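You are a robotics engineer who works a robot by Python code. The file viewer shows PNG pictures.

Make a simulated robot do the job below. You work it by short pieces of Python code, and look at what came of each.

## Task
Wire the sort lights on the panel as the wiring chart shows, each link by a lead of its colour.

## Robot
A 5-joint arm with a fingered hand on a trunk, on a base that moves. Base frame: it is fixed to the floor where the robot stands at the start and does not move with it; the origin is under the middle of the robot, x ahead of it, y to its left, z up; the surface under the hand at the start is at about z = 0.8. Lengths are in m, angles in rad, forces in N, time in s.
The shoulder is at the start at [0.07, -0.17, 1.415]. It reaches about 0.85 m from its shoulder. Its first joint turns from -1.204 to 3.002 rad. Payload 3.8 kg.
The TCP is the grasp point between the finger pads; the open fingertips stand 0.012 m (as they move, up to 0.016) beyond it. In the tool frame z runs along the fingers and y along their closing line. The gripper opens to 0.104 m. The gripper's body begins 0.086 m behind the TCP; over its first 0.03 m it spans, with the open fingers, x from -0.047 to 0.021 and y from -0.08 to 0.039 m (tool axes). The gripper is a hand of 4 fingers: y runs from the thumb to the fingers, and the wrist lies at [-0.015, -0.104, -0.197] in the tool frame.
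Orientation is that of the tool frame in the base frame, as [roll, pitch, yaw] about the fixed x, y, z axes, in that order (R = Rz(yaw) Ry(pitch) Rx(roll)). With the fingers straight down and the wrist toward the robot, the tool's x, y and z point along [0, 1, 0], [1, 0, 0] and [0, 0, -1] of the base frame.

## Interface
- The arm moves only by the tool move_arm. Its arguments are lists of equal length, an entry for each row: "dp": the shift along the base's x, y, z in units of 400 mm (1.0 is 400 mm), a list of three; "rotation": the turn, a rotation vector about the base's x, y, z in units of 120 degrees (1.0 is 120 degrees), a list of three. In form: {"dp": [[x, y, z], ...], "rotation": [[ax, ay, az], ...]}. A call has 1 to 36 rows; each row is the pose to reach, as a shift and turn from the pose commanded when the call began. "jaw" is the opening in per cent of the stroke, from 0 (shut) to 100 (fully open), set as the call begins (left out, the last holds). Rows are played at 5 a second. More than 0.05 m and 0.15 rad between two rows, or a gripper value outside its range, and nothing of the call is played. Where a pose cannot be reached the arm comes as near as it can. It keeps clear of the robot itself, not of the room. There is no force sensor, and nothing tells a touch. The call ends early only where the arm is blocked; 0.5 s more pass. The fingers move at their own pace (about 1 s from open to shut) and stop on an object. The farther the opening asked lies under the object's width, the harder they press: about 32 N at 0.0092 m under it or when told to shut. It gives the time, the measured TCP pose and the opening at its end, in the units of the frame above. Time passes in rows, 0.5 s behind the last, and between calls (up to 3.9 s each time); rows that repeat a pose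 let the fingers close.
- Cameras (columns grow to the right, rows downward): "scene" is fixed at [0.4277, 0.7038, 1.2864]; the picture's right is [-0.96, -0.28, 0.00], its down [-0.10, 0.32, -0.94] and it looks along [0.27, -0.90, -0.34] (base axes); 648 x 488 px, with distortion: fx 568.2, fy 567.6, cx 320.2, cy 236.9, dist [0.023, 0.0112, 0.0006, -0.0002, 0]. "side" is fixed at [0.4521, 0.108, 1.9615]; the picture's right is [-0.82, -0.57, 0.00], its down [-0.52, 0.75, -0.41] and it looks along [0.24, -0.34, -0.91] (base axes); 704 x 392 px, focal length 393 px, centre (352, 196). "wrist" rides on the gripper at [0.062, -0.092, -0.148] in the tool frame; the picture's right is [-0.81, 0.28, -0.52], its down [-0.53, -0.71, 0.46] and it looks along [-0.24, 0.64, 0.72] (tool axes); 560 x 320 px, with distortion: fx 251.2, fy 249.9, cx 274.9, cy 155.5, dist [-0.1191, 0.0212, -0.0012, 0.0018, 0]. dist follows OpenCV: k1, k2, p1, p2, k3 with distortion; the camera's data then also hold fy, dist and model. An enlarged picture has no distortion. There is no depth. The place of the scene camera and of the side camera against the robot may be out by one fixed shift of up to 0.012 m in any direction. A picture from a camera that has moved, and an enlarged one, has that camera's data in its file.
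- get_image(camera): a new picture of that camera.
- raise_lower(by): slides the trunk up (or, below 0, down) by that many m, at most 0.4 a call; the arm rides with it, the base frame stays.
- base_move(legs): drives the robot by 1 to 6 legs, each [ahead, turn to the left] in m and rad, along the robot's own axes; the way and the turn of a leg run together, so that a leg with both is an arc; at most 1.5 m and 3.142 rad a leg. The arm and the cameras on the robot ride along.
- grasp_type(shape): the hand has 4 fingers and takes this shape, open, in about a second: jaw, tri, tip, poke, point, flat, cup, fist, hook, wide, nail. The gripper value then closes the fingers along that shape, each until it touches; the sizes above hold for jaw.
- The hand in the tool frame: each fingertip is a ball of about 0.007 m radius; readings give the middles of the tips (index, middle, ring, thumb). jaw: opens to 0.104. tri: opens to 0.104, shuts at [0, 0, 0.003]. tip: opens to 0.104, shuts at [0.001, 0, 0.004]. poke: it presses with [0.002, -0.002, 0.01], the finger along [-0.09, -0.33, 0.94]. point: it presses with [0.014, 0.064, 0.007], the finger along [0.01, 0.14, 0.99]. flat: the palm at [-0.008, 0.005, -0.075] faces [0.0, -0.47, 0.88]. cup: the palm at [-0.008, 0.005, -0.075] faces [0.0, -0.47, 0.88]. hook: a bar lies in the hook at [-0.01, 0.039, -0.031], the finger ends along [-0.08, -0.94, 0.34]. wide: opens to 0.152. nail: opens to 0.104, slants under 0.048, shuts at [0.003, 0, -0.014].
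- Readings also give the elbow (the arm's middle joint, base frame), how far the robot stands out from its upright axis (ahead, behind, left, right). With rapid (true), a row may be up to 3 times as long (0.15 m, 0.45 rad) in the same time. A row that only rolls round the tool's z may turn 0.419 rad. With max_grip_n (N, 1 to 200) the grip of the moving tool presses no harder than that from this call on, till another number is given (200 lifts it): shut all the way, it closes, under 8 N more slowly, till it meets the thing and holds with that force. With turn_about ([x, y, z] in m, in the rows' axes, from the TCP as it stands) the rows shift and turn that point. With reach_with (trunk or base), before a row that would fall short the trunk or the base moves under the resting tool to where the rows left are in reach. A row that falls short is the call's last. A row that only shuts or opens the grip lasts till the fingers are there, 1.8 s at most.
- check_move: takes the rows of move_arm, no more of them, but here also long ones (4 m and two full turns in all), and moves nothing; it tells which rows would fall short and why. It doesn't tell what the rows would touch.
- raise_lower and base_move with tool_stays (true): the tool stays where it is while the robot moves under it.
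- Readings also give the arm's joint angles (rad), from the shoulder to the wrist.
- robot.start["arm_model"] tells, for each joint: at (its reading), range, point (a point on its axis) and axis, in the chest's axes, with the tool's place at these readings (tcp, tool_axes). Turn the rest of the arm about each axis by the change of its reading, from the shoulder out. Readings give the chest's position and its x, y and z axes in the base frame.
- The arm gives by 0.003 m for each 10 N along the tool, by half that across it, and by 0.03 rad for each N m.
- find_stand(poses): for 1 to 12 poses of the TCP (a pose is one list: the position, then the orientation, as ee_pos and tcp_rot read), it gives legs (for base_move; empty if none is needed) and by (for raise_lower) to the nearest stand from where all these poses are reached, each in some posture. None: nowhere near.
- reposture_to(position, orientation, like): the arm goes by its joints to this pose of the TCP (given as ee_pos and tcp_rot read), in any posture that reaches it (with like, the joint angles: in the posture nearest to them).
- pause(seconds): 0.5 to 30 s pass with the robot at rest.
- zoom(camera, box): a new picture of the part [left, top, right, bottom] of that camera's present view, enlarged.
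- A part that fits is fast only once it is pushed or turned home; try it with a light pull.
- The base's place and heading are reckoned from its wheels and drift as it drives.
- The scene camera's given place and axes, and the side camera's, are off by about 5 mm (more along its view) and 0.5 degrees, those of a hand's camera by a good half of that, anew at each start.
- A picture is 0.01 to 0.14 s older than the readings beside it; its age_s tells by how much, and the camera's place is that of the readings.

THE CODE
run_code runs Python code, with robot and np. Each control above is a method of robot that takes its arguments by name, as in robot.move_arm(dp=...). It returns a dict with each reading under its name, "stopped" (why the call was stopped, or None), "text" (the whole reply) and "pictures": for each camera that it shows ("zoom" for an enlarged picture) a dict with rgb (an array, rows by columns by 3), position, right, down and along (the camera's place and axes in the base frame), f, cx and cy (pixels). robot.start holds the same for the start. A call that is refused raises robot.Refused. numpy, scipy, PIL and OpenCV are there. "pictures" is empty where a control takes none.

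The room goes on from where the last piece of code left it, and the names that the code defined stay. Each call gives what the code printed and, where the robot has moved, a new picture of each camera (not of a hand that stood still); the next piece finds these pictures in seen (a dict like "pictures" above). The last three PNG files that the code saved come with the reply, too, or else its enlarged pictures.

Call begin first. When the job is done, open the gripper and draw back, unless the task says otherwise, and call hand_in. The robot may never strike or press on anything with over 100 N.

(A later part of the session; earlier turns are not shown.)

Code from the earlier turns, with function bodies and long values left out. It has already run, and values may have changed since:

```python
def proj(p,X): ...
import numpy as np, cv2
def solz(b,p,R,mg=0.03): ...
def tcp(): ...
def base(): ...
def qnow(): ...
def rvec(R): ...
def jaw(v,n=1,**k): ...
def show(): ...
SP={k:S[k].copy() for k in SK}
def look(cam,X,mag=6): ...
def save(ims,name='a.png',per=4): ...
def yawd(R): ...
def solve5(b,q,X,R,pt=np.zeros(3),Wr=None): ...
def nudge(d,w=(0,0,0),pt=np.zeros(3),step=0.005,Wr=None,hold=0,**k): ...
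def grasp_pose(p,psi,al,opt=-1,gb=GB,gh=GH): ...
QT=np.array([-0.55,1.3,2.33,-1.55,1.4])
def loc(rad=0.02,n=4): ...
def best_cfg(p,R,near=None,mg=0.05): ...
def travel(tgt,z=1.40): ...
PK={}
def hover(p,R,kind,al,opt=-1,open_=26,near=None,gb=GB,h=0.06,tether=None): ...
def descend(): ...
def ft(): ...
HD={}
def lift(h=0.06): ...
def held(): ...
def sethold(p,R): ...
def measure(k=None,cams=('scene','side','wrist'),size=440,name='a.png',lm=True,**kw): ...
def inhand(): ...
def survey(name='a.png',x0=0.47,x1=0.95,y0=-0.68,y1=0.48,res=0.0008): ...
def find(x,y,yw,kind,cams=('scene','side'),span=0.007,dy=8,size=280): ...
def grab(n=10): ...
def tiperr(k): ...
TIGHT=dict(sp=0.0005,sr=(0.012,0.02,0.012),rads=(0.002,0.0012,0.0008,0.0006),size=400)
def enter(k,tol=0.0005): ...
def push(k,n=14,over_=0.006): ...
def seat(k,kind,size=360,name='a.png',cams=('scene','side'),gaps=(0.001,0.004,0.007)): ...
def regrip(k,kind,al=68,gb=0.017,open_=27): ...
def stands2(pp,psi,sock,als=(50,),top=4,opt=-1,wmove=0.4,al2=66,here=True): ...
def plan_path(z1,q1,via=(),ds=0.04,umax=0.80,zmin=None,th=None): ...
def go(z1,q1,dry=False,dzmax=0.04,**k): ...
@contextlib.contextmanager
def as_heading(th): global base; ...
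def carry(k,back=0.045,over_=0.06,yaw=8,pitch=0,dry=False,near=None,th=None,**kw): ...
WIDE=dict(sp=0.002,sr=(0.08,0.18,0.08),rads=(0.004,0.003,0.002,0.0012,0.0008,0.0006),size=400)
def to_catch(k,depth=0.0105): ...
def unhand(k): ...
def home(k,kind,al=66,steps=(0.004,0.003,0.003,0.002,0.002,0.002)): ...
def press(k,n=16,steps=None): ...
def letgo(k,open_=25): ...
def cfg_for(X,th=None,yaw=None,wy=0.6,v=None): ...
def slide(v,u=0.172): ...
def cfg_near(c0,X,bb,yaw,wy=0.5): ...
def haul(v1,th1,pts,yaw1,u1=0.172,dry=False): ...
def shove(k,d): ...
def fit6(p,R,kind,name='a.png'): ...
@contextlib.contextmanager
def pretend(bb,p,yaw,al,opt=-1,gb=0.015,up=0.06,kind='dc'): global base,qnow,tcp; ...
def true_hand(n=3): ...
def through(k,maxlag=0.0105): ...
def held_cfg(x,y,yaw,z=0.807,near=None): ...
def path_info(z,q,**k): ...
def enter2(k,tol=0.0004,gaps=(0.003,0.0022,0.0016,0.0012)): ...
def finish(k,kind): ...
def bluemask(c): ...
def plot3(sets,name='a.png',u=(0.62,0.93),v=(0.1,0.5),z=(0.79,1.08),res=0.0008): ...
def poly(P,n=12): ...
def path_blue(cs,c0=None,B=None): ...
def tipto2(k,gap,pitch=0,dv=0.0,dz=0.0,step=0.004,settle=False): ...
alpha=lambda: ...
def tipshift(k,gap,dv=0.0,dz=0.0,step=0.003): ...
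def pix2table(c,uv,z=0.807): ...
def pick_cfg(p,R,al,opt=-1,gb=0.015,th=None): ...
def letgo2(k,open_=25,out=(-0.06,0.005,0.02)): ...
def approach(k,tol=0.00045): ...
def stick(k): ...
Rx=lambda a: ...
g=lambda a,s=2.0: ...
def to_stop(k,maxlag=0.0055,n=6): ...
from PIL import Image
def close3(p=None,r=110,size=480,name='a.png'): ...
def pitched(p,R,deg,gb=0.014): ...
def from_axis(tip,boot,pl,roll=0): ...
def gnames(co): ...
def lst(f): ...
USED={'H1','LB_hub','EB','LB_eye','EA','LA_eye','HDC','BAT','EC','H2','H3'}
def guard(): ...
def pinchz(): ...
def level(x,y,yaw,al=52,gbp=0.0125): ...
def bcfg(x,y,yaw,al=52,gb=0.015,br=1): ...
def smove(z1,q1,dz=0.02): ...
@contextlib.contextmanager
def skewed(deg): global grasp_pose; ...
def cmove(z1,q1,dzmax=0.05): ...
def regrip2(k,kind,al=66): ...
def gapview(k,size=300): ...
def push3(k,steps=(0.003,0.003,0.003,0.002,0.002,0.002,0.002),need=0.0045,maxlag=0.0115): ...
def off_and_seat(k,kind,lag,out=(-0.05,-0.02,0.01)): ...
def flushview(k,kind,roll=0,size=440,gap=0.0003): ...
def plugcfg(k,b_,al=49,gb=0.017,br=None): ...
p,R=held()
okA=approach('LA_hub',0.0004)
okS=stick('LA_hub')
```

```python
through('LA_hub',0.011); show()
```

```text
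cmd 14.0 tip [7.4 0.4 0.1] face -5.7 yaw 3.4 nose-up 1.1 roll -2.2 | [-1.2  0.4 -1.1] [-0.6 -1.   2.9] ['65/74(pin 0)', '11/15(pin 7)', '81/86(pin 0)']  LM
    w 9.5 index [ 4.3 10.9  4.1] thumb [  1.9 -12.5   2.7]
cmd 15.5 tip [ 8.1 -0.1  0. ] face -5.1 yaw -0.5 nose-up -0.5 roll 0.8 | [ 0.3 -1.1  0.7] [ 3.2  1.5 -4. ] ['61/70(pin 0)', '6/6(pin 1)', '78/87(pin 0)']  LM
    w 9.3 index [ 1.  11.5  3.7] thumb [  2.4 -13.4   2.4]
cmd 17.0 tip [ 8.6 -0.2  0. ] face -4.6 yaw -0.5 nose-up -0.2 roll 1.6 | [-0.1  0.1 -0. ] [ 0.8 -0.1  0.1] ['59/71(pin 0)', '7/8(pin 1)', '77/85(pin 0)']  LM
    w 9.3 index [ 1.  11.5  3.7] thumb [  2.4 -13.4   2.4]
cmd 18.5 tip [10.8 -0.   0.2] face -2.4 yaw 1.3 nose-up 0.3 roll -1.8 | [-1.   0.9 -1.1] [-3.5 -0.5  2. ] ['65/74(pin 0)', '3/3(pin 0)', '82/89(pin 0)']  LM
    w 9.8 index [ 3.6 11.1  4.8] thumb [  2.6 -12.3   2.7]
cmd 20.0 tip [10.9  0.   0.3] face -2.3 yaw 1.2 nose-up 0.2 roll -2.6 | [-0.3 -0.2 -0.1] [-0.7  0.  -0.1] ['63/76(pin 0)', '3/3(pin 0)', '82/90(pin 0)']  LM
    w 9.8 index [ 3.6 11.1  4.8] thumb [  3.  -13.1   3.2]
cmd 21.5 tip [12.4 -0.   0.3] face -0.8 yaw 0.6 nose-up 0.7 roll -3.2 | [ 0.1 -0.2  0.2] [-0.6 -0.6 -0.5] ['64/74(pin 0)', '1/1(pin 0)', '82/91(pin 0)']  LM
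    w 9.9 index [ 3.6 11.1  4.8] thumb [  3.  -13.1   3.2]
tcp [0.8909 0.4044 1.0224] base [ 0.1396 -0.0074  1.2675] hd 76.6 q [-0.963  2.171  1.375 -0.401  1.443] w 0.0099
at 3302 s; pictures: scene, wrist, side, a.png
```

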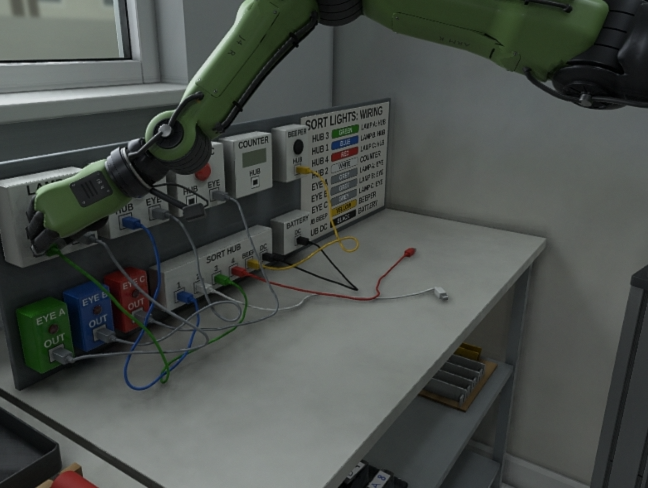

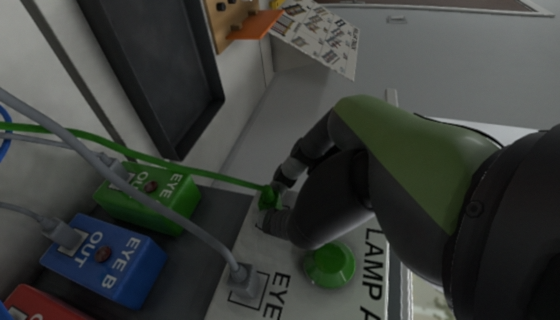

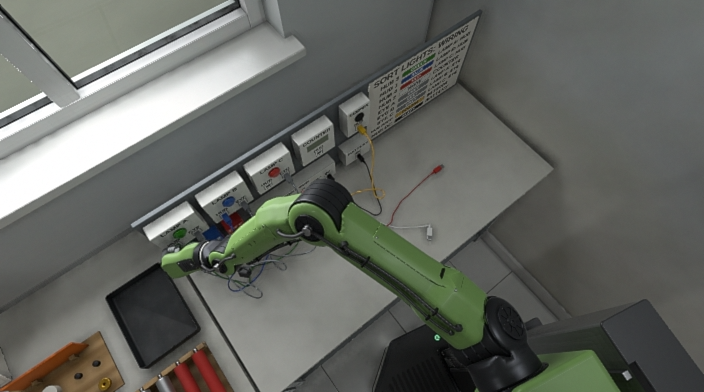

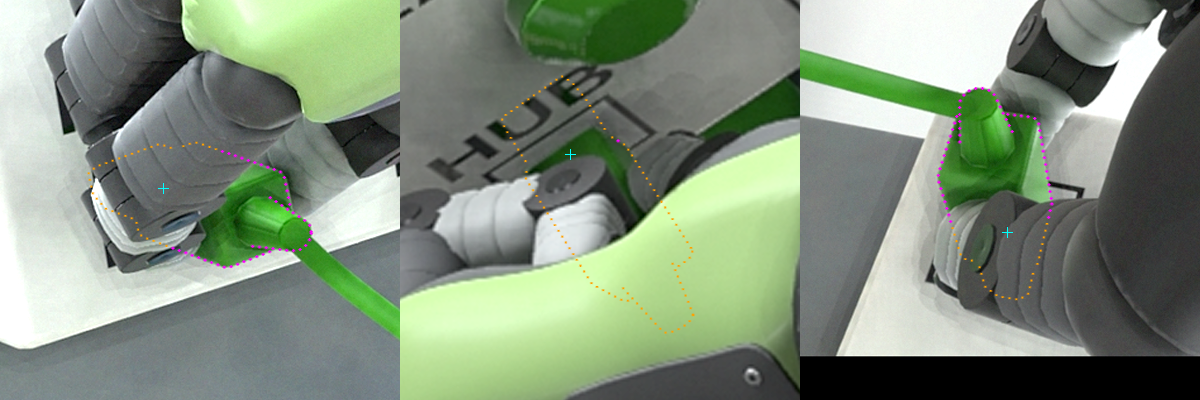

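```python
shove('LA_hub',0.0016)
def off2(k,kind,out=(-0.04,0.0,0.01),open_=23):
    lag=max(0,HD['cmd']-tiperr(k)[0]-0.004)
    if lag>0.001: nudge(np.array([-lag,0.15*lag,-0.1*lag]),pt=HD['P'],step=0.002)
    jaw(open_,4); nudge(np.array([-0.022,0,0.018]),step=0.006); lift(0.025); nudge(np.array(out),step=0.01); USED.add(k)
off2('LA_hub','usb')
_=seat('LA_hub','usb',cams=('scene','side')); show()
```

```text
cmd 23.1 tip [13.  -0.1  0.3] face -0.2 yaw -0.0 nose-up 0.6 roll -3.1 | [-0.3 -0.3 -0.2] [ 0.3 -0.1 -0.7] ['63/80(pin 0)', '1/1(pin 0)', '79/88(pin 0)']  LM
    w 9.8 index [ 4.2 10.8  4.6] thumb [  3.  -13.1   3.2]
LA_hub face [-0.3 -0.  -0.1] yaw -0.0 nose-up -0.1 roll -4.6 ['99/114(pin 5)', '85/126(pin 1)']
tcp [0.8291 0.4044 1.0747] base [ 0.1426 -0.0071  1.291 ] hd 76.6 q [-0.74   2.061  1.703 -0.644  1.244] w 0.0253
at 3309 s; pictures: scene, wrist, side, a.png
```

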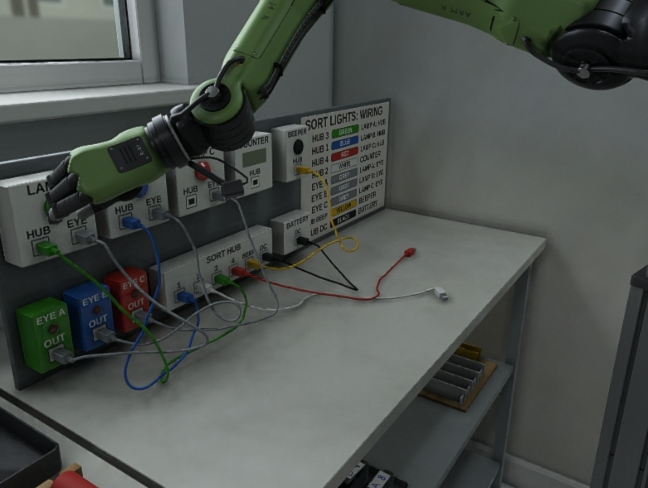

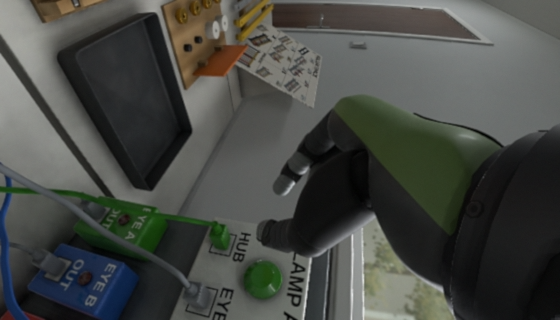

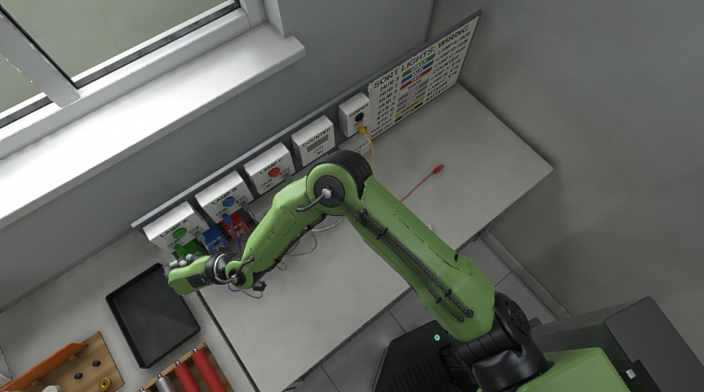

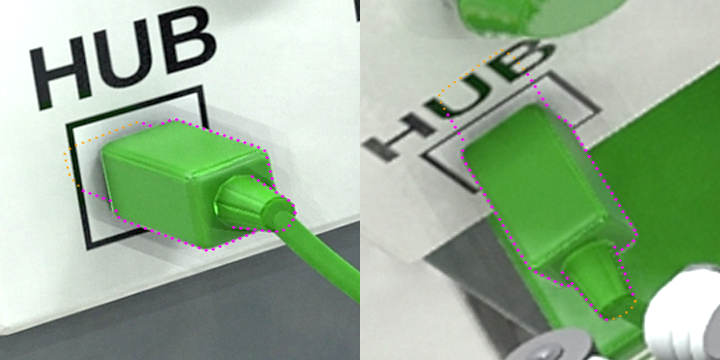

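```python
lst(seat)
loc(0.005); HD['off']=np.zeros(3)
_=seat('LA_eye','jack',cams=('scene','side','wrist'),size=420)
print(plugcfg('LA_eye',base()[:3],66), qnow(), base()[3])
```

```text
6: cams get_iter c swap build_list swap get_iter to L4 =>c look + NULL c SP k binary_subscr build_list (0.014, 0, 0) list_extend - c 'wrist' bool(!=) to L2 6 to L3 3.5 call list_append to L1 end_for pop_top =>cs =>c tcp + NULL call unpack_sequence ph, Rh None =>best 
7: cs get_iter to L12 =>c 
8: finger_mask + NULL c, ph Rh call pop_top proj + NULL c np array + NULL|self UF UF 0.02 + build_tuple get_iter x a b swap build_list swap get_iter to L11 =>x (-0.006, 0.006) get_iter get_iter to L10 =>a (-0.004, 0.004) get_iter get_iter to L9 b, x SP k binary_subscr 1 binary_subscr a + SP k binary_subscr 2 binary_subscr b + build_list list_append to L8 end_for pop_top to L7 end_for pop_top to L6 end_for pop_top swap =>b =>a =>x call call =>Q 
9: cv2 fillConvexPoly + NULL|self c 'mask' binary_subscr cv2 convexHull + NULL|self Q astype + NULL|self np int32 call call 0 call pop_top to L5 
7: end_for pop_top 
10: gaps get_iter to L15 =>g 
11: fitheld + NULL cs SP k binary_subscr g 0 0 build_list - np eye + NULL|self 3 call kind 0.003 (0.1, 0.04, 0.04) SP k binary_subscr (0.002, 0.0012, 0.0008, 0.0006) ('sp', 'sr', 'axis', 'rads') call_kw unpack_sequence =>p =>R =>c2 =>q =>wo sum + NULL <code object <genexpr> at 0x7f74005609b0, file "code78", line 11> make_function q get_iter call call =>s 
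12: best to L14 s best 0 binary_subscr bool(>) to L14 to L13 s p R c2 q build_tuple =>best to L13 
10: end_for pop_top 
13: best unpack_sequence =>s =>p =>R =>cs =>q print + NULL k 'face' np round + NULL|self p SP k binary_subscr - 1000.0 * 1 call ang + NULL R call q call pop_top p R build_tuple HD 'seat' store_subscr 
14: panels + NULL cs p R kind, size 0.06 name ('size', 'span', 'name') call_kw return_value 
None: swap pop_top 
6: swap =>c reraise 
None: swap pop_top 
8: swap =>b =>a =>x reraise
loc (4, 4, 0.02) shift [-0.   1.2  0.9] [-0.05 -0.15 -0.18]
LA_eye face [-1.3  0.  -0.1] yaw 0.4 nose-up 1.0 roll -9.2 ['74/108(pin 0)', '109/125(pin 0)', '34/56(pin 0)']
[(1.29, array([-0.06,  1.11,  1.61, -0.72, -0.07]), 'd1.0'), (1.219, array([-0.56,  1.78,  1.71, -0.76,  0.76]), 'd0.6')] [-0.74   2.061  1.703 -0.644  1.244] 1.291
at 3309 s; pictures: a.png
```

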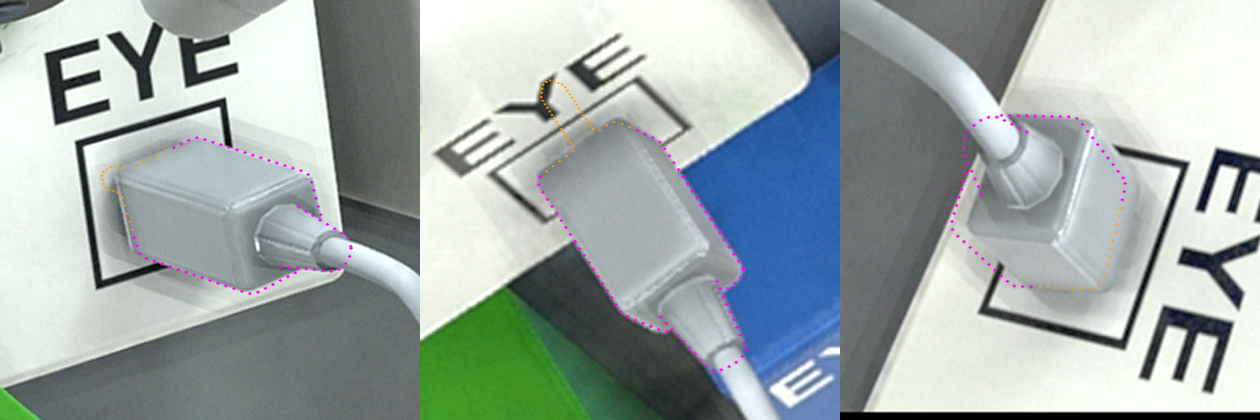

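```python
REF={cam:look(cam,SP['LA_eye']-np.array([0.014,0,0]),6) for cam in ('scene','side')}
gp_,gR_=grasp_pose(SP['LA_eye']-np.array([0.025,0,0]),0,np.radians(66),-1,0.017,0.0)
ss=[s_ for s_ in solz(base()[:3],gp_,gR_,0.04) if s_[2]==1]; print([(s_[0],s_[1]) for s_ in ss])
z,q=ss[0][:2]
go(z+0.045,q,dry=True)
assert go(z+0.045,q); show()
HD['seat']=(SP['LA_eye']-np.array([0.001,0,0]),np.eye(3))
regrip2('LA_eye','jack'); show()
close3(SP['LA_eye']-np.array([0.02,0,0]),150)
```

```text
[(1.2227447948426848, array([-0.5455,  1.7703,  1.7796, -0.8265,  0.7441]))]
clear 0.020
[[0.84 0.85 0.86]
 [0.39 0.37 0.35]
 [1.07 1.07 1.06]]
lean [58, 62, 66]
tcp [0.8621 0.3494 1.0641] base [ 0.1405 -0.002   1.2688] hd 76.4 q [-0.553  1.777  1.777 -0.826  0.752] w 0.0253
regrip cfg 1.219 [-0.5476  1.7732  1.6909 -0.7382  0.7475] [0.016 0.221 0.152 0.127] drift 0.7
Traceback (most recent call last):
  File "code359", line 8, in <module>
    regrip2('LA_eye','jack'); show()
    ~~~~~~~^^^^^^^^^^^^^^^^^
  File "code339", line 2, in regrip2
    regrip(k,kind,al)
    ~~~~~~^^^^^^^^^^^
  File "code337", line 9, in cmove
    raise RuntimeError('cmove refused: dev %.3f clear %s'%(dev,np.round(cls,3)))
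RuntimeError: cmove refused: dev 0.000 clear [ 0.021  0.019  0.017  0.015  0.013  0.011  0.009  0.007  0.005  0.002  0.    -0.002 -0.004]
at 3314 s; pictures: scene, wrist, side, 6393_zoom.png, 6394_zoom.png
```

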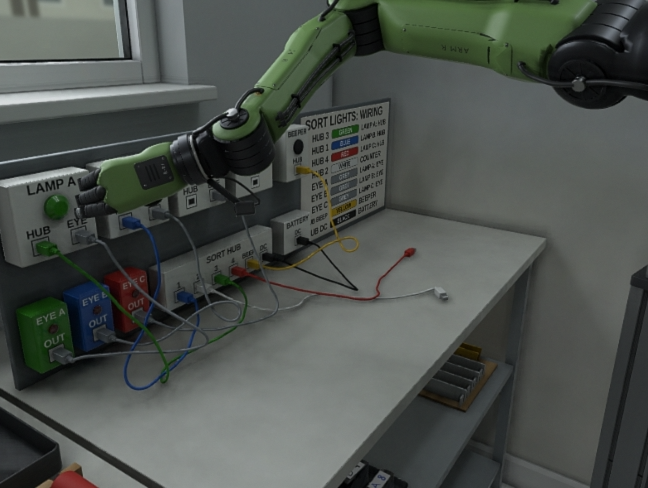

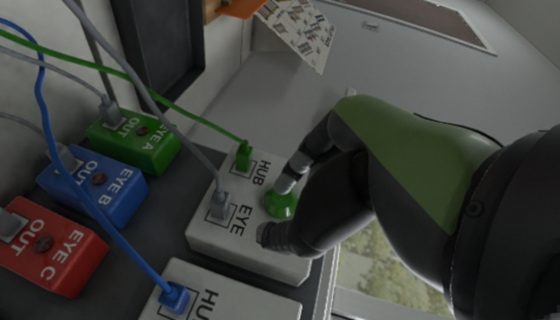

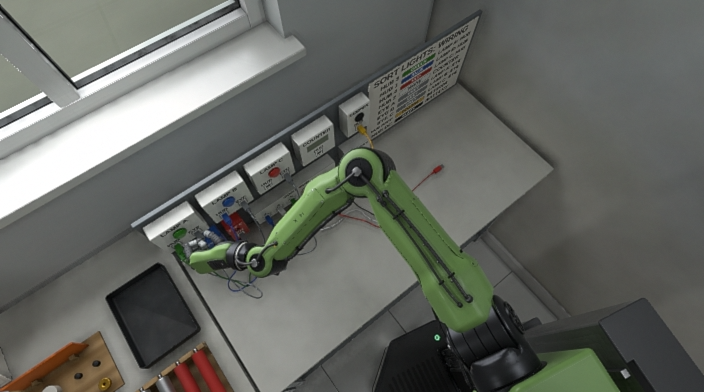

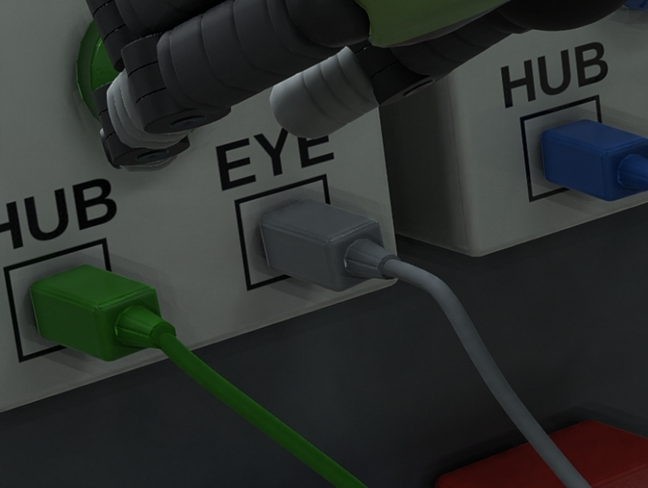

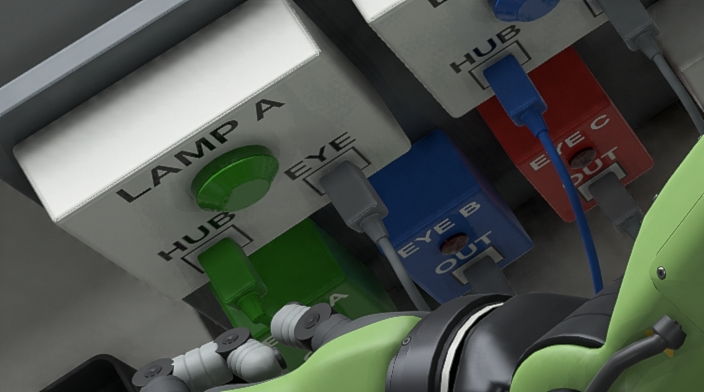

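```python
def regrip3(k,kind,gap,al=66,gb=0.017,open_=26):
    gp_,gR_=grasp_pose(SP[k]-np.array([gap,0,0]),0,np.radians(al),-1,gb,0.0)
    off=np.zeros(3); t_=true_hand()
    if t_ is not None and t_[2][0]>=4: off=t_[0]
    z_,q_=best_cfg(gp_-off-np.array([0.004,0,0]),gR_,qnow())
    qb,_=solve5(np.r_[base()[:3],z_],q_,gp_-off-np.array([0.024,0,0]),gR_)
    jaw(open_); cmove(z_+0.02,qb,0.015); cmove(z_,qb,0.015)
    PK.update(p=SP[k]-np.array([gap,0,0]),R=np.eye(3),kind=kind,gp=gp_,gR=gR_,al=al,off=off)
    for back in (0.014,0.005,0,0,0):
        t_=true_hand()
        if t_ is not None and t_[2][0]>=4: PK['off']=t_[0]
        e_=gp_+np.array([-back,0,0.0004])-tcp()[0]-PK['off']
        print('err',np.round(e_*1000,1),None if t_ is None else t_[2])
        if back==0 and np.abs(e_[1:]).max()<0.0007 and abs(e_[0])<0.0015: break
        nudge(e_*np.array([0.9,0.9,0.9]),rvec(gR_@tcp()[1].T),step=0.004)
regrip3('LA_eye','jack',0.001); show()
close3(SP['LA_eye']-np.array([0.02,0,0]),150)
```

```text
err [10.5  1.5 -0.6] (10, 10, 0.03)
err [10.1  0.2  0.5] (10, 10, 0.02)
err [ 6.  -0.4  0.3] (10, 10, 0.03)
err [ 0.3 -0.3  1. ] (10, 10, 0.02)
err [ 0.1 -0.3  0.5] (10, 10, 0.02)
tcp [0.8866 0.3512 1.0188] base [ 0.1417 -0.0039  1.2182] hd 76.4 q [-0.581  1.812  1.684 -0.738  0.803] w 0.0277
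at 3323 s; pictures: scene, wrist, side, a.png
```

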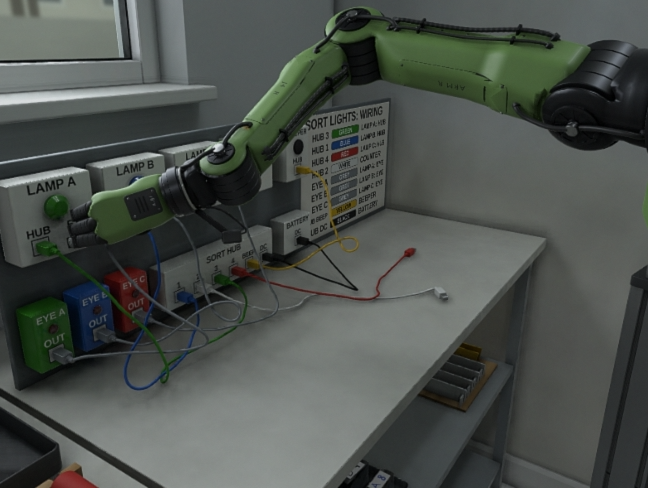

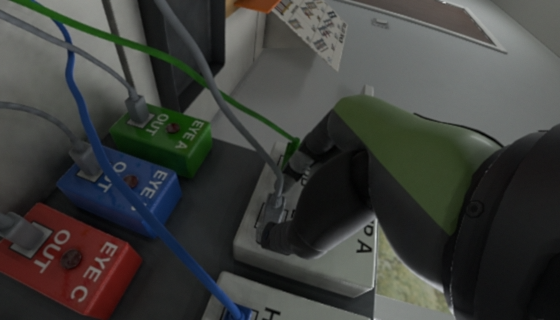

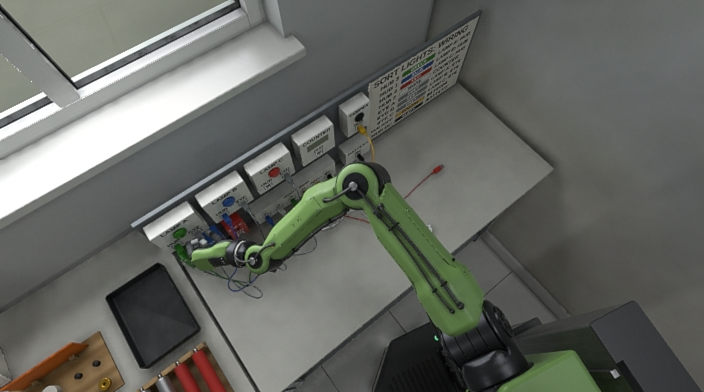

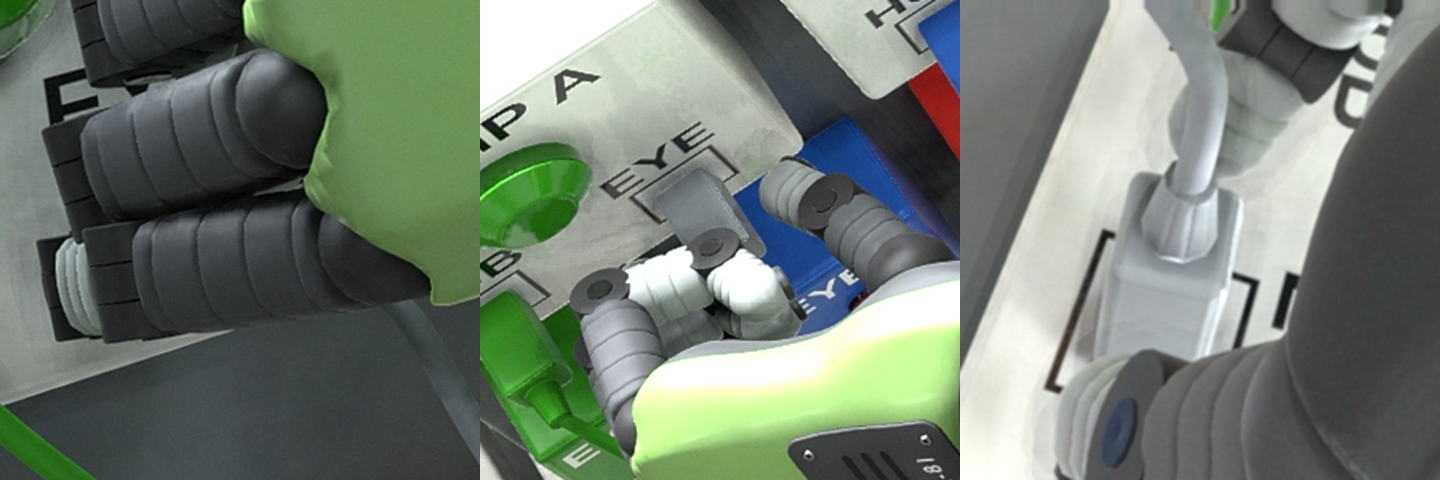

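```python
def wiggle(k,pat=((0.001,0.0005),(0,0.001),(-0.001,0),(-0.001,-0.001),(0,-0.001),(0.001,0.0005))):
    t0=tcp()[0].copy()
    for dv,dz in pat:
        nudge(np.array([0,dv,dz]),pt=HD['P'],step=0.002,hold=1)
    print('wiggle moved',np.round((tcp()[0]-t0)*1e3,1),ft())
grab(15)
push3('LA_eye',steps=(0.003,0.003,0.003,0.002),maxlag=0.0085)
wiggle('LA_eye')
lag=max(0,HD['lag']-0.003)
nudge(np.array([-lag,0.15*lag,-0.1*lag]),pt=HD['P'],step=0.002)
jaw(25,4); nudge(np.array([-0.024,0,0.008]),step=0.006); lift(0.035); nudge(np.array([-0.03,0,0.01]),step=0.01)
_=seat('LA_eye','jack',cams=('scene','side'),name='b.png'); show()
```

```text
w 11.3 index [ 3.9 11.9  4.3] thumb [  0.  -11.8   3. ]
cmd 3.0 moved [ 0.3  0.2 -0.5] lag 2.7 w 12.4 index [ 0.5 11.8  3.5] thumb [  0.8 -12.4   2.5]
cmd 6.0 moved [0.4 0.4 1.2] lag 5.6 w 10.3 index [ 0.4 11.7  3.9] thumb [  2.4 -11.3   3.3]
cmd 9.0 moved [0.8 0.3 1.1] lag 8.2 w 10.3 index [ 0.9 12.2  3.1] thumb [  2.4 -11.3   3.3]
cmd 11.0 moved [1.  0.1 2.4] lag 10.0 w 10.5 index [ 2.7 12.3  3.8] thumb [  2.3 -12.    2.7]
wiggle moved [ 0.5 -0.2 -0.1] w 11.6 index [ 2.7 12.3  3.8] thumb [  1.9 -11.9   2.9]
LA_eye face [-1.   0.1 -0.1] yaw 0.1 nose-up 0.9 roll -10.4 ['79/107(pin 0)', '95/111(pin 0)']
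tcp [0.8361 0.349  1.0708] base [ 0.1404 -0.0035  1.2544] hd 76.4 q [-0.415  1.667  1.904 -0.963  0.574] w 0.0243
at 3340 s; pictures: scene, wrist, side, a.png, b.png
```

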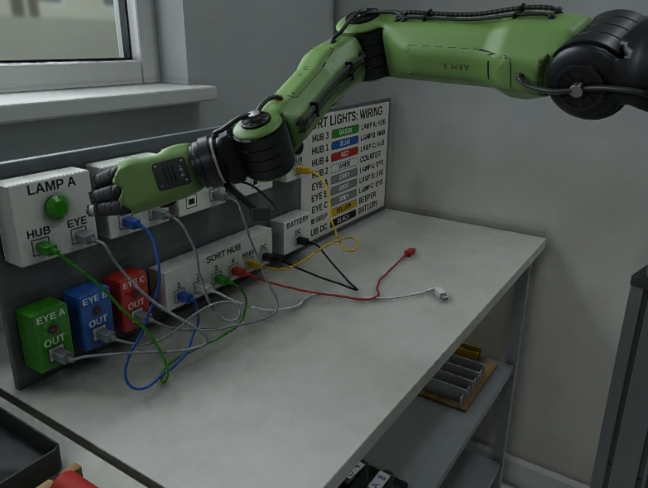

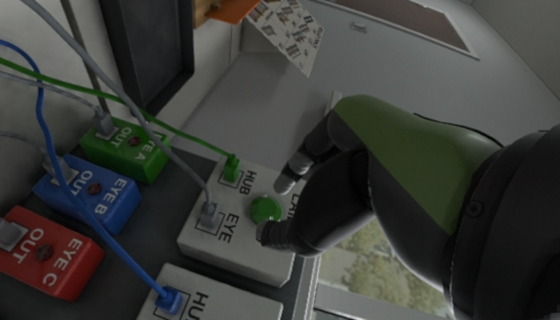

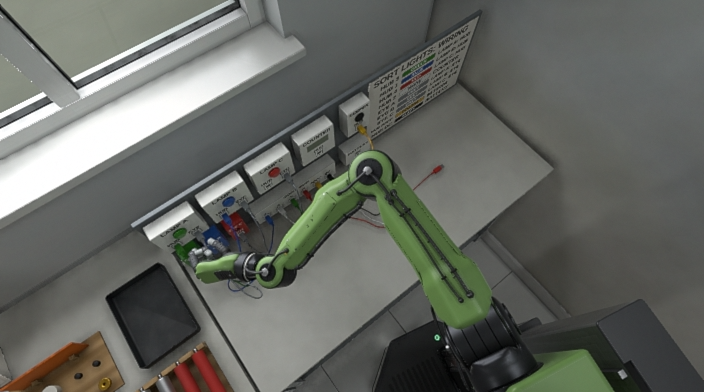

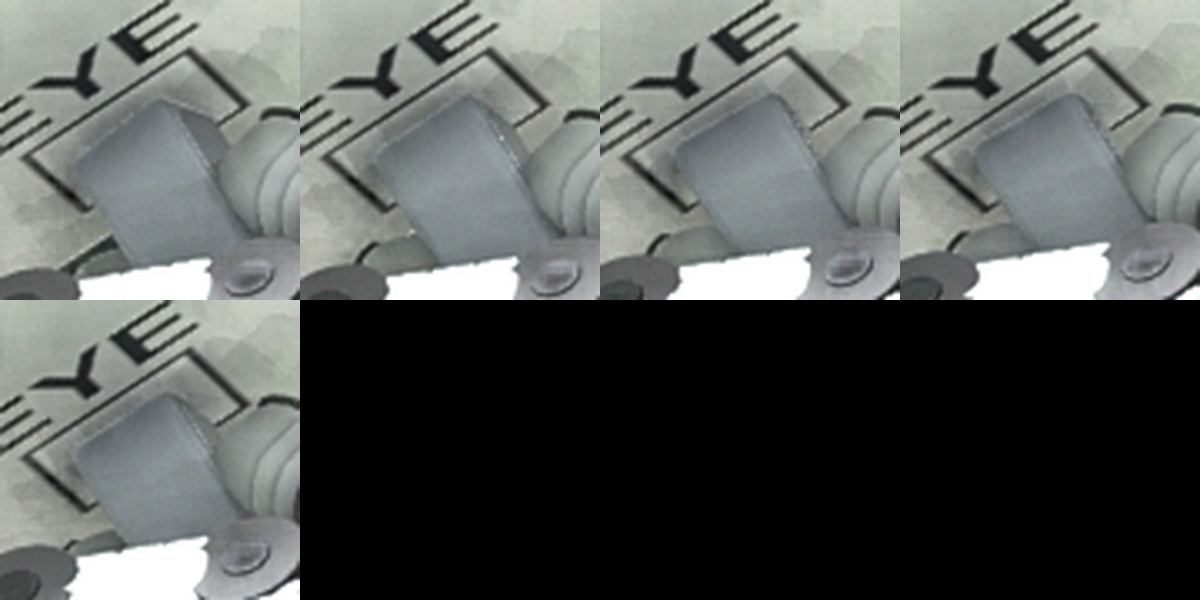

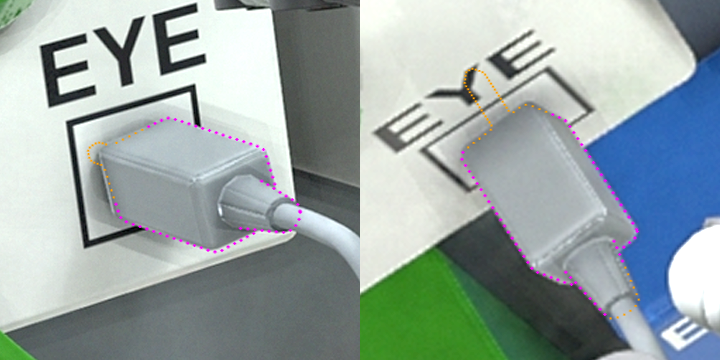

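```python
assert go(1.42,QT,via=[(0.76,0.30,1.10)])
loc(0.01)
survey('b.png',0.47,0.95,-0.55,0.2,0.0006)
c=look('scene',np.array([0.72,-0.35,0.81]),6); Image.fromarray(g(c['rgb'])).save('a.png')
```

```text
loc (12, 12, 0.05) shift [ 0.4 -2.1 -0.4] [-0.16 -0.07  0.1 ]
at 3352 s; pictures: scene, wrist, side, b.png, a.png
```

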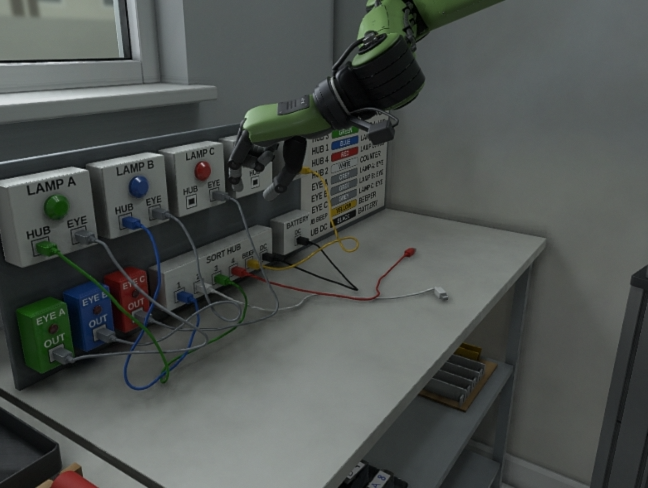

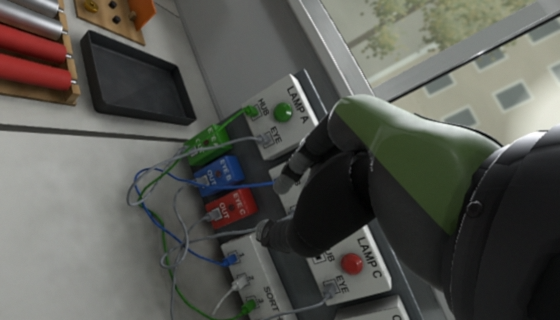

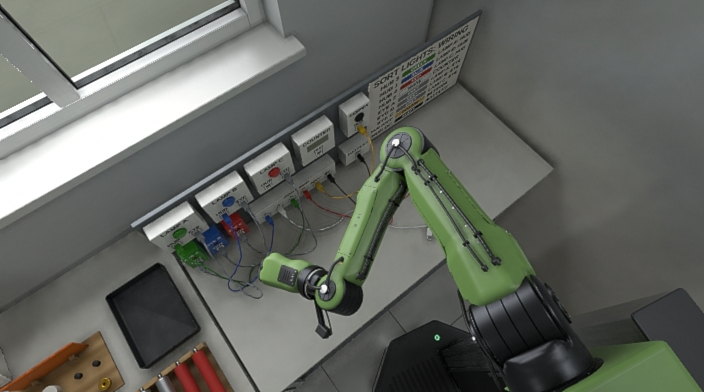

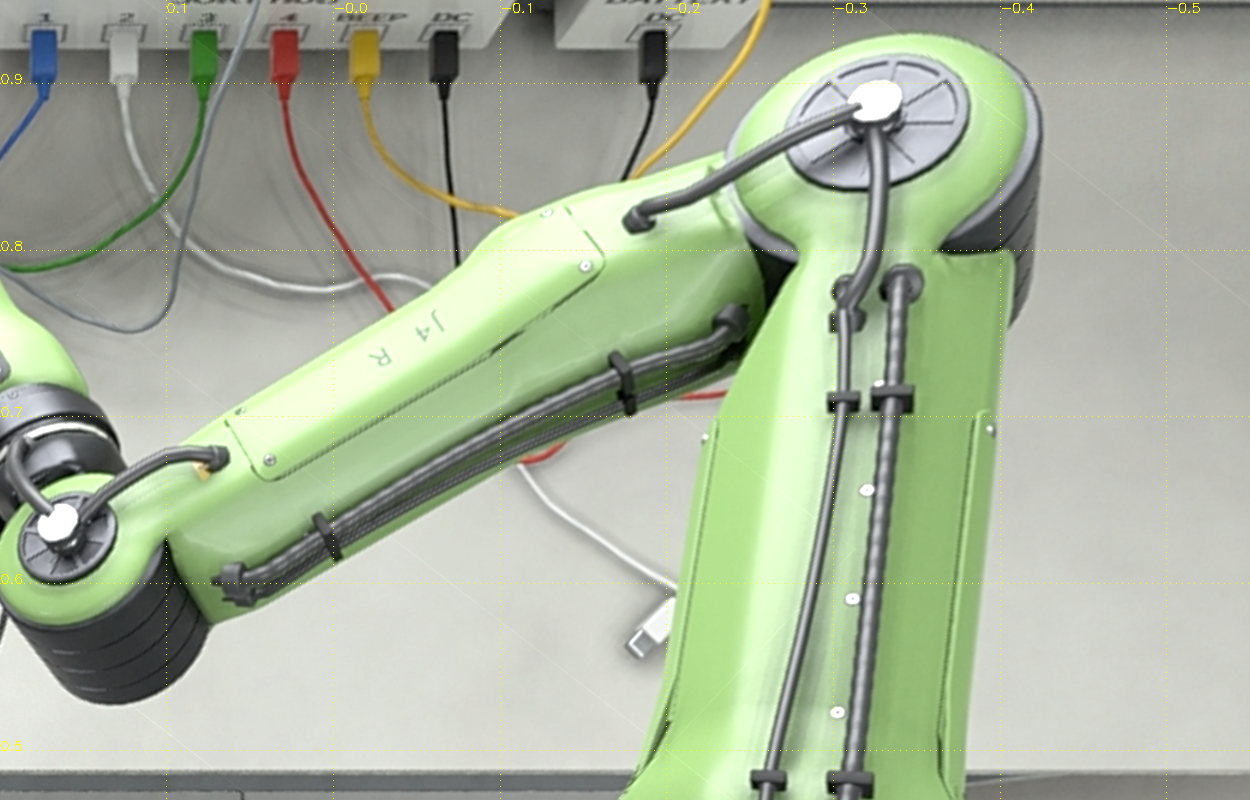

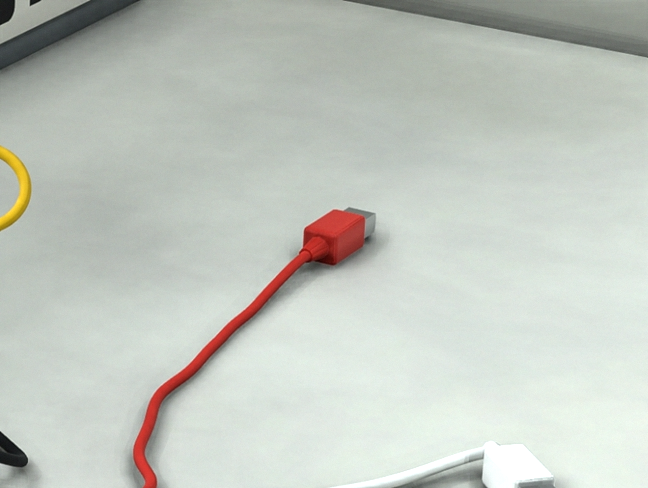

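```python
pa=pix2table(c,(349,228)); pb=pix2table(c,(319,246)); print(pa,pb)
yw=np.degrees(np.arctan2(pa[1]-pb[1],pa[0]-pb[0])); print(yw)
p,R,ims=find(pa[0],pa[1],yw,'usb',cams=('scene',),span=0.008,dy=12,size=400)
save(ims,'a.png',3); rB,RB=p,R
stands2(rB,np.radians(yawd(RB)),'LC_hub',als=(50,),top=6)
```

```text
[ 0.7227 -0.3784  0.807 ] [ 0.7237 -0.3535  0.807 ]
-92.49523849491065
plug [ 0.7233 -0.3791  0.807 ] -90.8 [0.76]
1.24 al 50 at 0.175 -0.15 pick 60 z 1.29 q [-0.83  1.    1.82 -1.61  1.31] | plug 60 z 1.24 q [-0.78  2.3   1.75 -0.46  1.4 ] drift 0.8 | z2 1.16
1.27 al 50 at 0.175 -0.18 pick 65 z 1.30 q [-0.81  0.94  1.78 -1.62  1.33] | plug 65 z 1.26 q [-0.83  2.23  1.71 -0.49  1.39] drift 0.8 | z2 1.18
1.31 al 50 at 0.175 -0.21 pick 70 z 1.32 q [-0.79  0.88  1.72 -1.62  1.35] | plug 70 z 1.28 q [-0.87  2.17  1.65 -0.51  1.39] drift 0.8 | z2 1.20
1.32 al 50 at 0.175 -0.12 pick 60 z 1.30 q [-0.9   1.02  1.77 -1.51  1.37] | plug 60 z 1.25 q [-0.73  2.17  1.8  -0.48  1.26] drift 0.8 | z2 1.16
1.32 al 50 at 0.175 -0.09 pick 55 z 1.29 q [-0.9   1.08  1.79 -1.49  1.35] | plug 55 z 1.22 q [-0.69  2.24  1.83 -0.43  1.28] drift 0.9 | z2 1.14
1.39 al 50 at 0.175 -0.06 pick 50 z 1.27 q [-0.9   1.14  1.81 -1.46  1.32] | plug 50 z 1.19 q [-0.63  2.32  1.85 -0.36  1.31] drift 1.0 | z2 1.11
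1.86 al 50 at 0.142 -0.01 (here) pick 45 z 1.27 q [-0.81  1.16  1.65 -1.28  1.2 ] | plug 45 z 1.15 q [-0.56  2.33  1.74 -0.15  1.26] drift 1.5 | z2 1.07
at 3352 s; pictures: a.png
```

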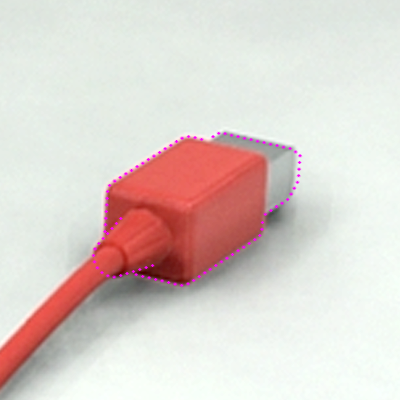

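```python
travel((0.175,-0.18,65),1.42)
ims=[]
for cam in ('scene','side'):
    cc=look(cam,rB,6); uv=proj(cc,rB); x_,y_=int(uv[0]),int(uv[1])
    ims.append(np.array(Image.fromarray(g(cc['rgb'][y_-60:y_+60,x_-60:x_+60],2.2)).resize((600,600),Image.LANCZOS)))
save(ims,'a.png',2)
```

```text
legs [[0.0, 0.431], [-0.175, 0.0], [0.0, -0.632]]
loc (13, 13, 0.04) shift [ 0.7 -2.3 -0.6] [-0.17  0.1  -0.32]
loc (8, 8, 0.04) shift [-0.1 -0.  -0.7] [-0.17  0.08  0.  ]
tcp [ 0.7487 -0.0469  1.0956] base [ 0.1741 -0.1769  1.418 ] hd 64.9 q [-0.55   1.297  2.328 -1.548  1.398] w 0.0243
at 3359 s; pictures: scene, wrist, side, a.png
```

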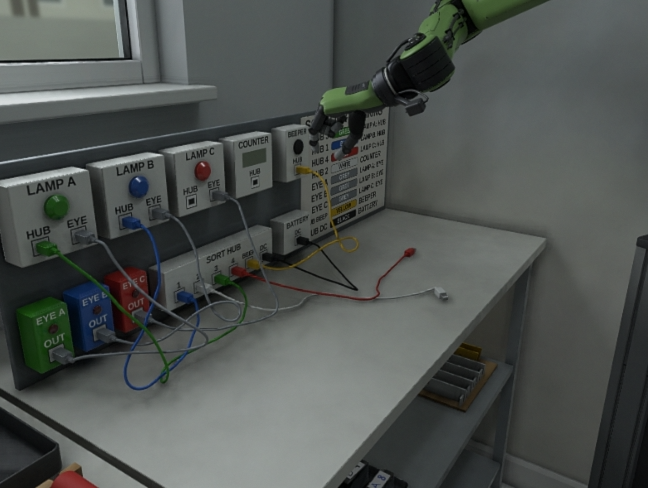

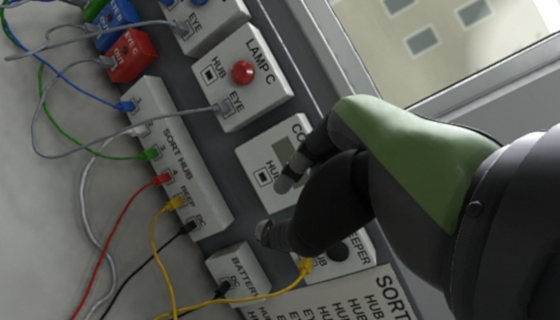

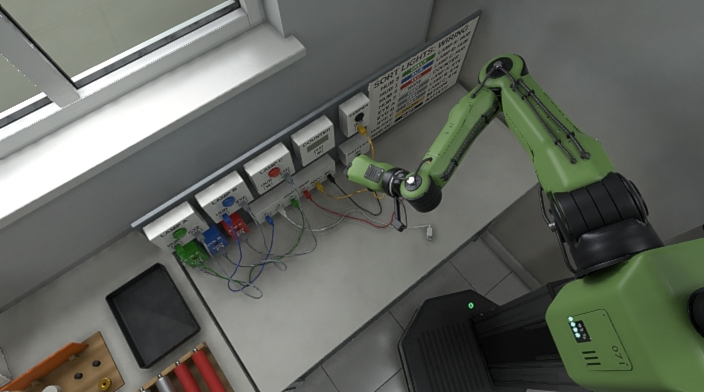

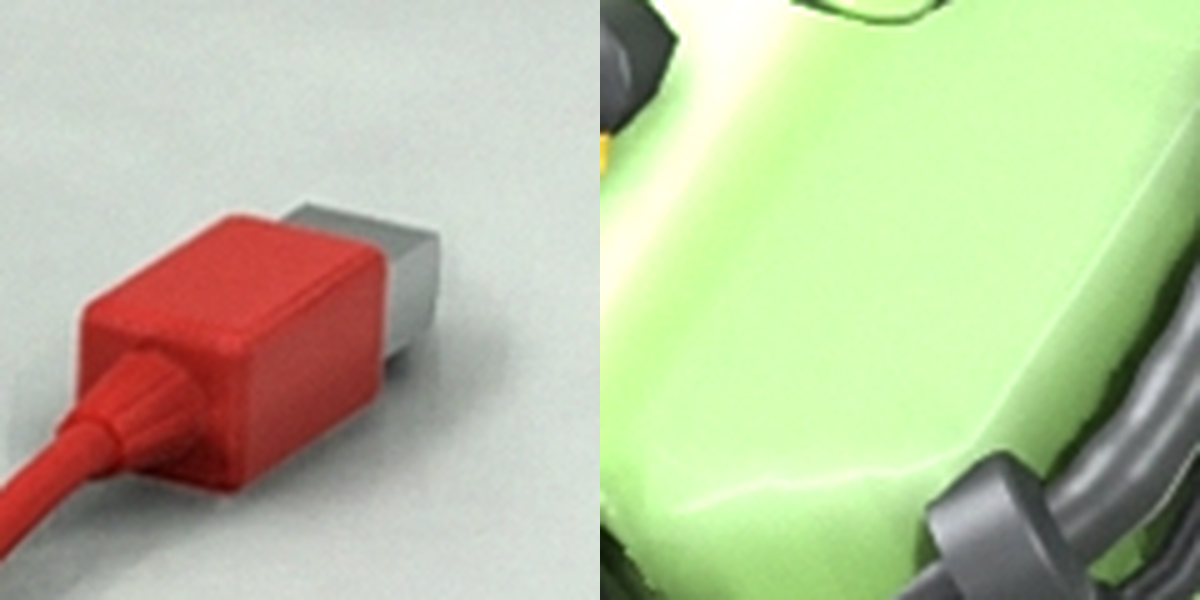

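```python
z,q=pick_cfg(rB,RB,52,-1,0.018); print(z,q)
V1=[(0.68,-0.2,1.07),(0.70,-0.34,0.98)]
go(z+0.06,q,via=V1,dry=True)
save(hover(rB,RB,'usb',52,gb=0.018,open_=26,via=V1),'a.png',3); show()
```

```text
1.293688500912203 [-0.8032  0.9516  1.7902 -1.662   1.3035]
clear 0.062
[[ 0.73  0.72  0.7   0.69  0.68  0.69  0.69  0.7   0.7   0.71  0.72  0.72]
 [-0.08 -0.11 -0.15 -0.18 -0.21 -0.25 -0.28 -0.31 -0.34 -0.35 -0.35 -0.36]
 [ 1.09  1.08  1.08  1.07  1.06  1.04  1.02  1.    0.98  0.94  0.91  0.87]]
lean [28, 30, 33, 36, 39, 43, 47, 50, 54, 53, 52, 52]
pick cfg 1.294 [-0.8032  0.9516  1.7902 -1.662   1.3035] [0.021 0.207 0.135 0.088]
off [-2.4299  2.6264  0.3857] [0.74] (array([-0.1,  1.7, -0.6]), array([-0.2 , -0.02, -0.09]))
tcp [ 0.7235 -0.3571  0.8331] base [ 0.175  -0.1765  1.3138] hd 64.9 q [-0.803  0.953  1.792 -1.669  1.304] w 0.0248
at 3384 s; pictures: scene, wrist, side, a.png
```

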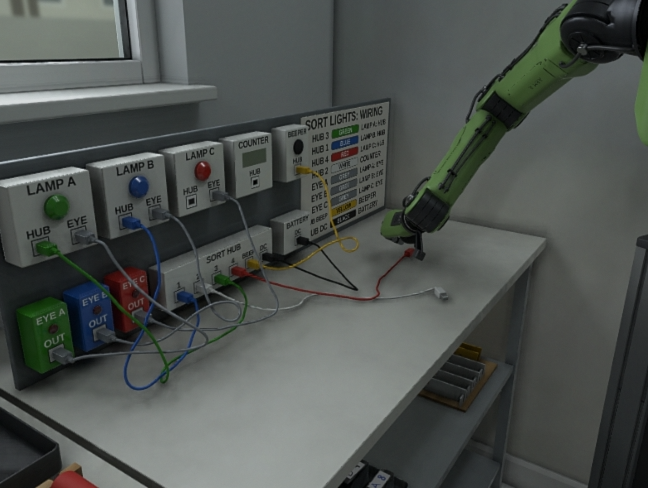

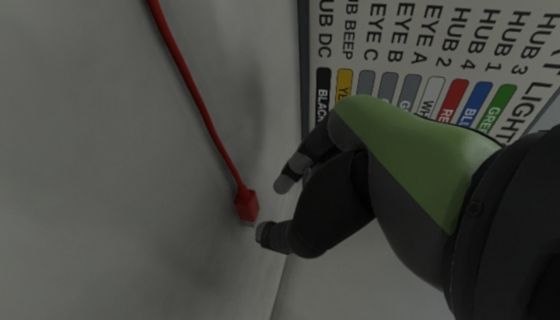

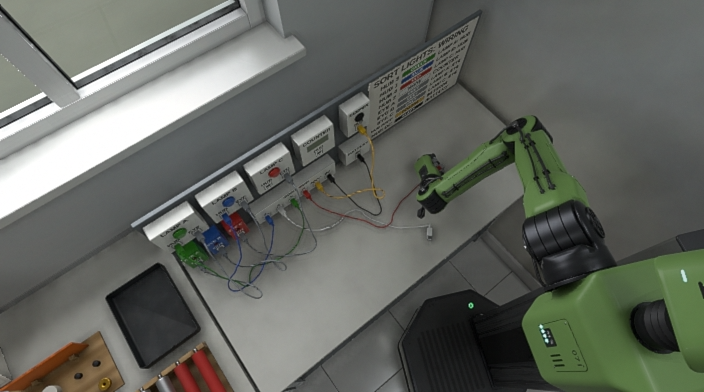

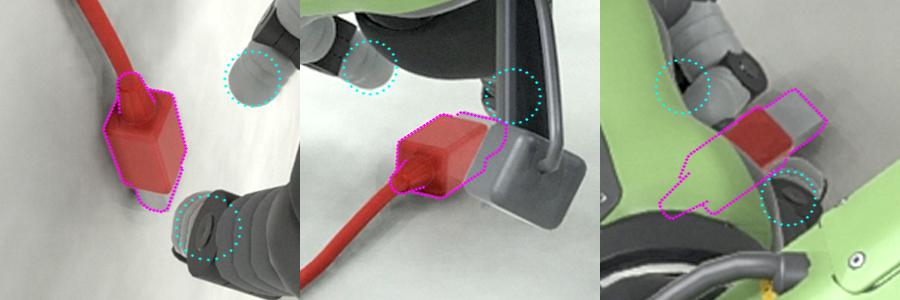

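```python
PK['off']=np.array([-0.0007,-0.0002,0.0003])
PK['gp']=PK['gp']-np.array([0,0,0.0005])
descend(); grab(12); lift(0.06); show()
measure(None,**WIDE); print(inhand())
VIA=[(0.67,-0.27,0.96),(0.66,-0.06,1.02),(0.72,0.11,1.05)]
carry('LC_hub',back=0.045,over_=0.01,yaw=4,pitch=2,dry=True,via=VIA,near=np.array([-0.8,2.2,1.7,-0.5,1.35]))
```

```text
down (array([ 0.9, -1.3, -0.4]), array([-0.14, -0.23,  0.  ]))
w 8.5 index [0.4 8.9 4.8] thumb [  0.1 -14.7   2.1]
tcp [ 0.7254 -0.3602  0.8673] base [ 0.1739 -0.1766  1.3504] hd 64.9 q [-0.81   0.955  1.789 -1.656  1.311] w 0.0082
moved in hand [-0.1  0.6 -0.1] [0.1 1.2 1. ] ['44/56(pin 0)', '54/67(pin 38)', '73/80(pin 0)'] wrist off [-0.5  0.1  1.6]
P [-8.2 -1.1 16.9]  yaw 1.0 nose-up -0.2 roll -1.4
pre 1.222 [-0.6864  2.1572  1.9286 -0.7022  1.1945]
clear 0.042
[[ 0.71  0.69  0.68  0.67  0.67  0.67  0.66  0.66  0.66  0.67  0.68  0.7   0.71  0.73  0.77  0.81  0.84]
 [-0.33 -0.31 -0.28 -0.25 -0.21 -0.18 -0.14 -0.1  -0.06 -0.03  0.01  0.05  0.08  0.11  0.12  0.13  0.13]
 [ 0.89  0.92  0.95  0.96  0.98  0.99  1.    1.01  1.02  1.03  1.03  1.04  1.05  1.05  1.04  1.03  1.03]]
lean [49, 47, 45, 42, 38, 35, 32, 30, 28, 29, 31, 33, 37, 41, 45, 49, 54]
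at 3390 s; pictures: scene, wrist, side, a.png
```

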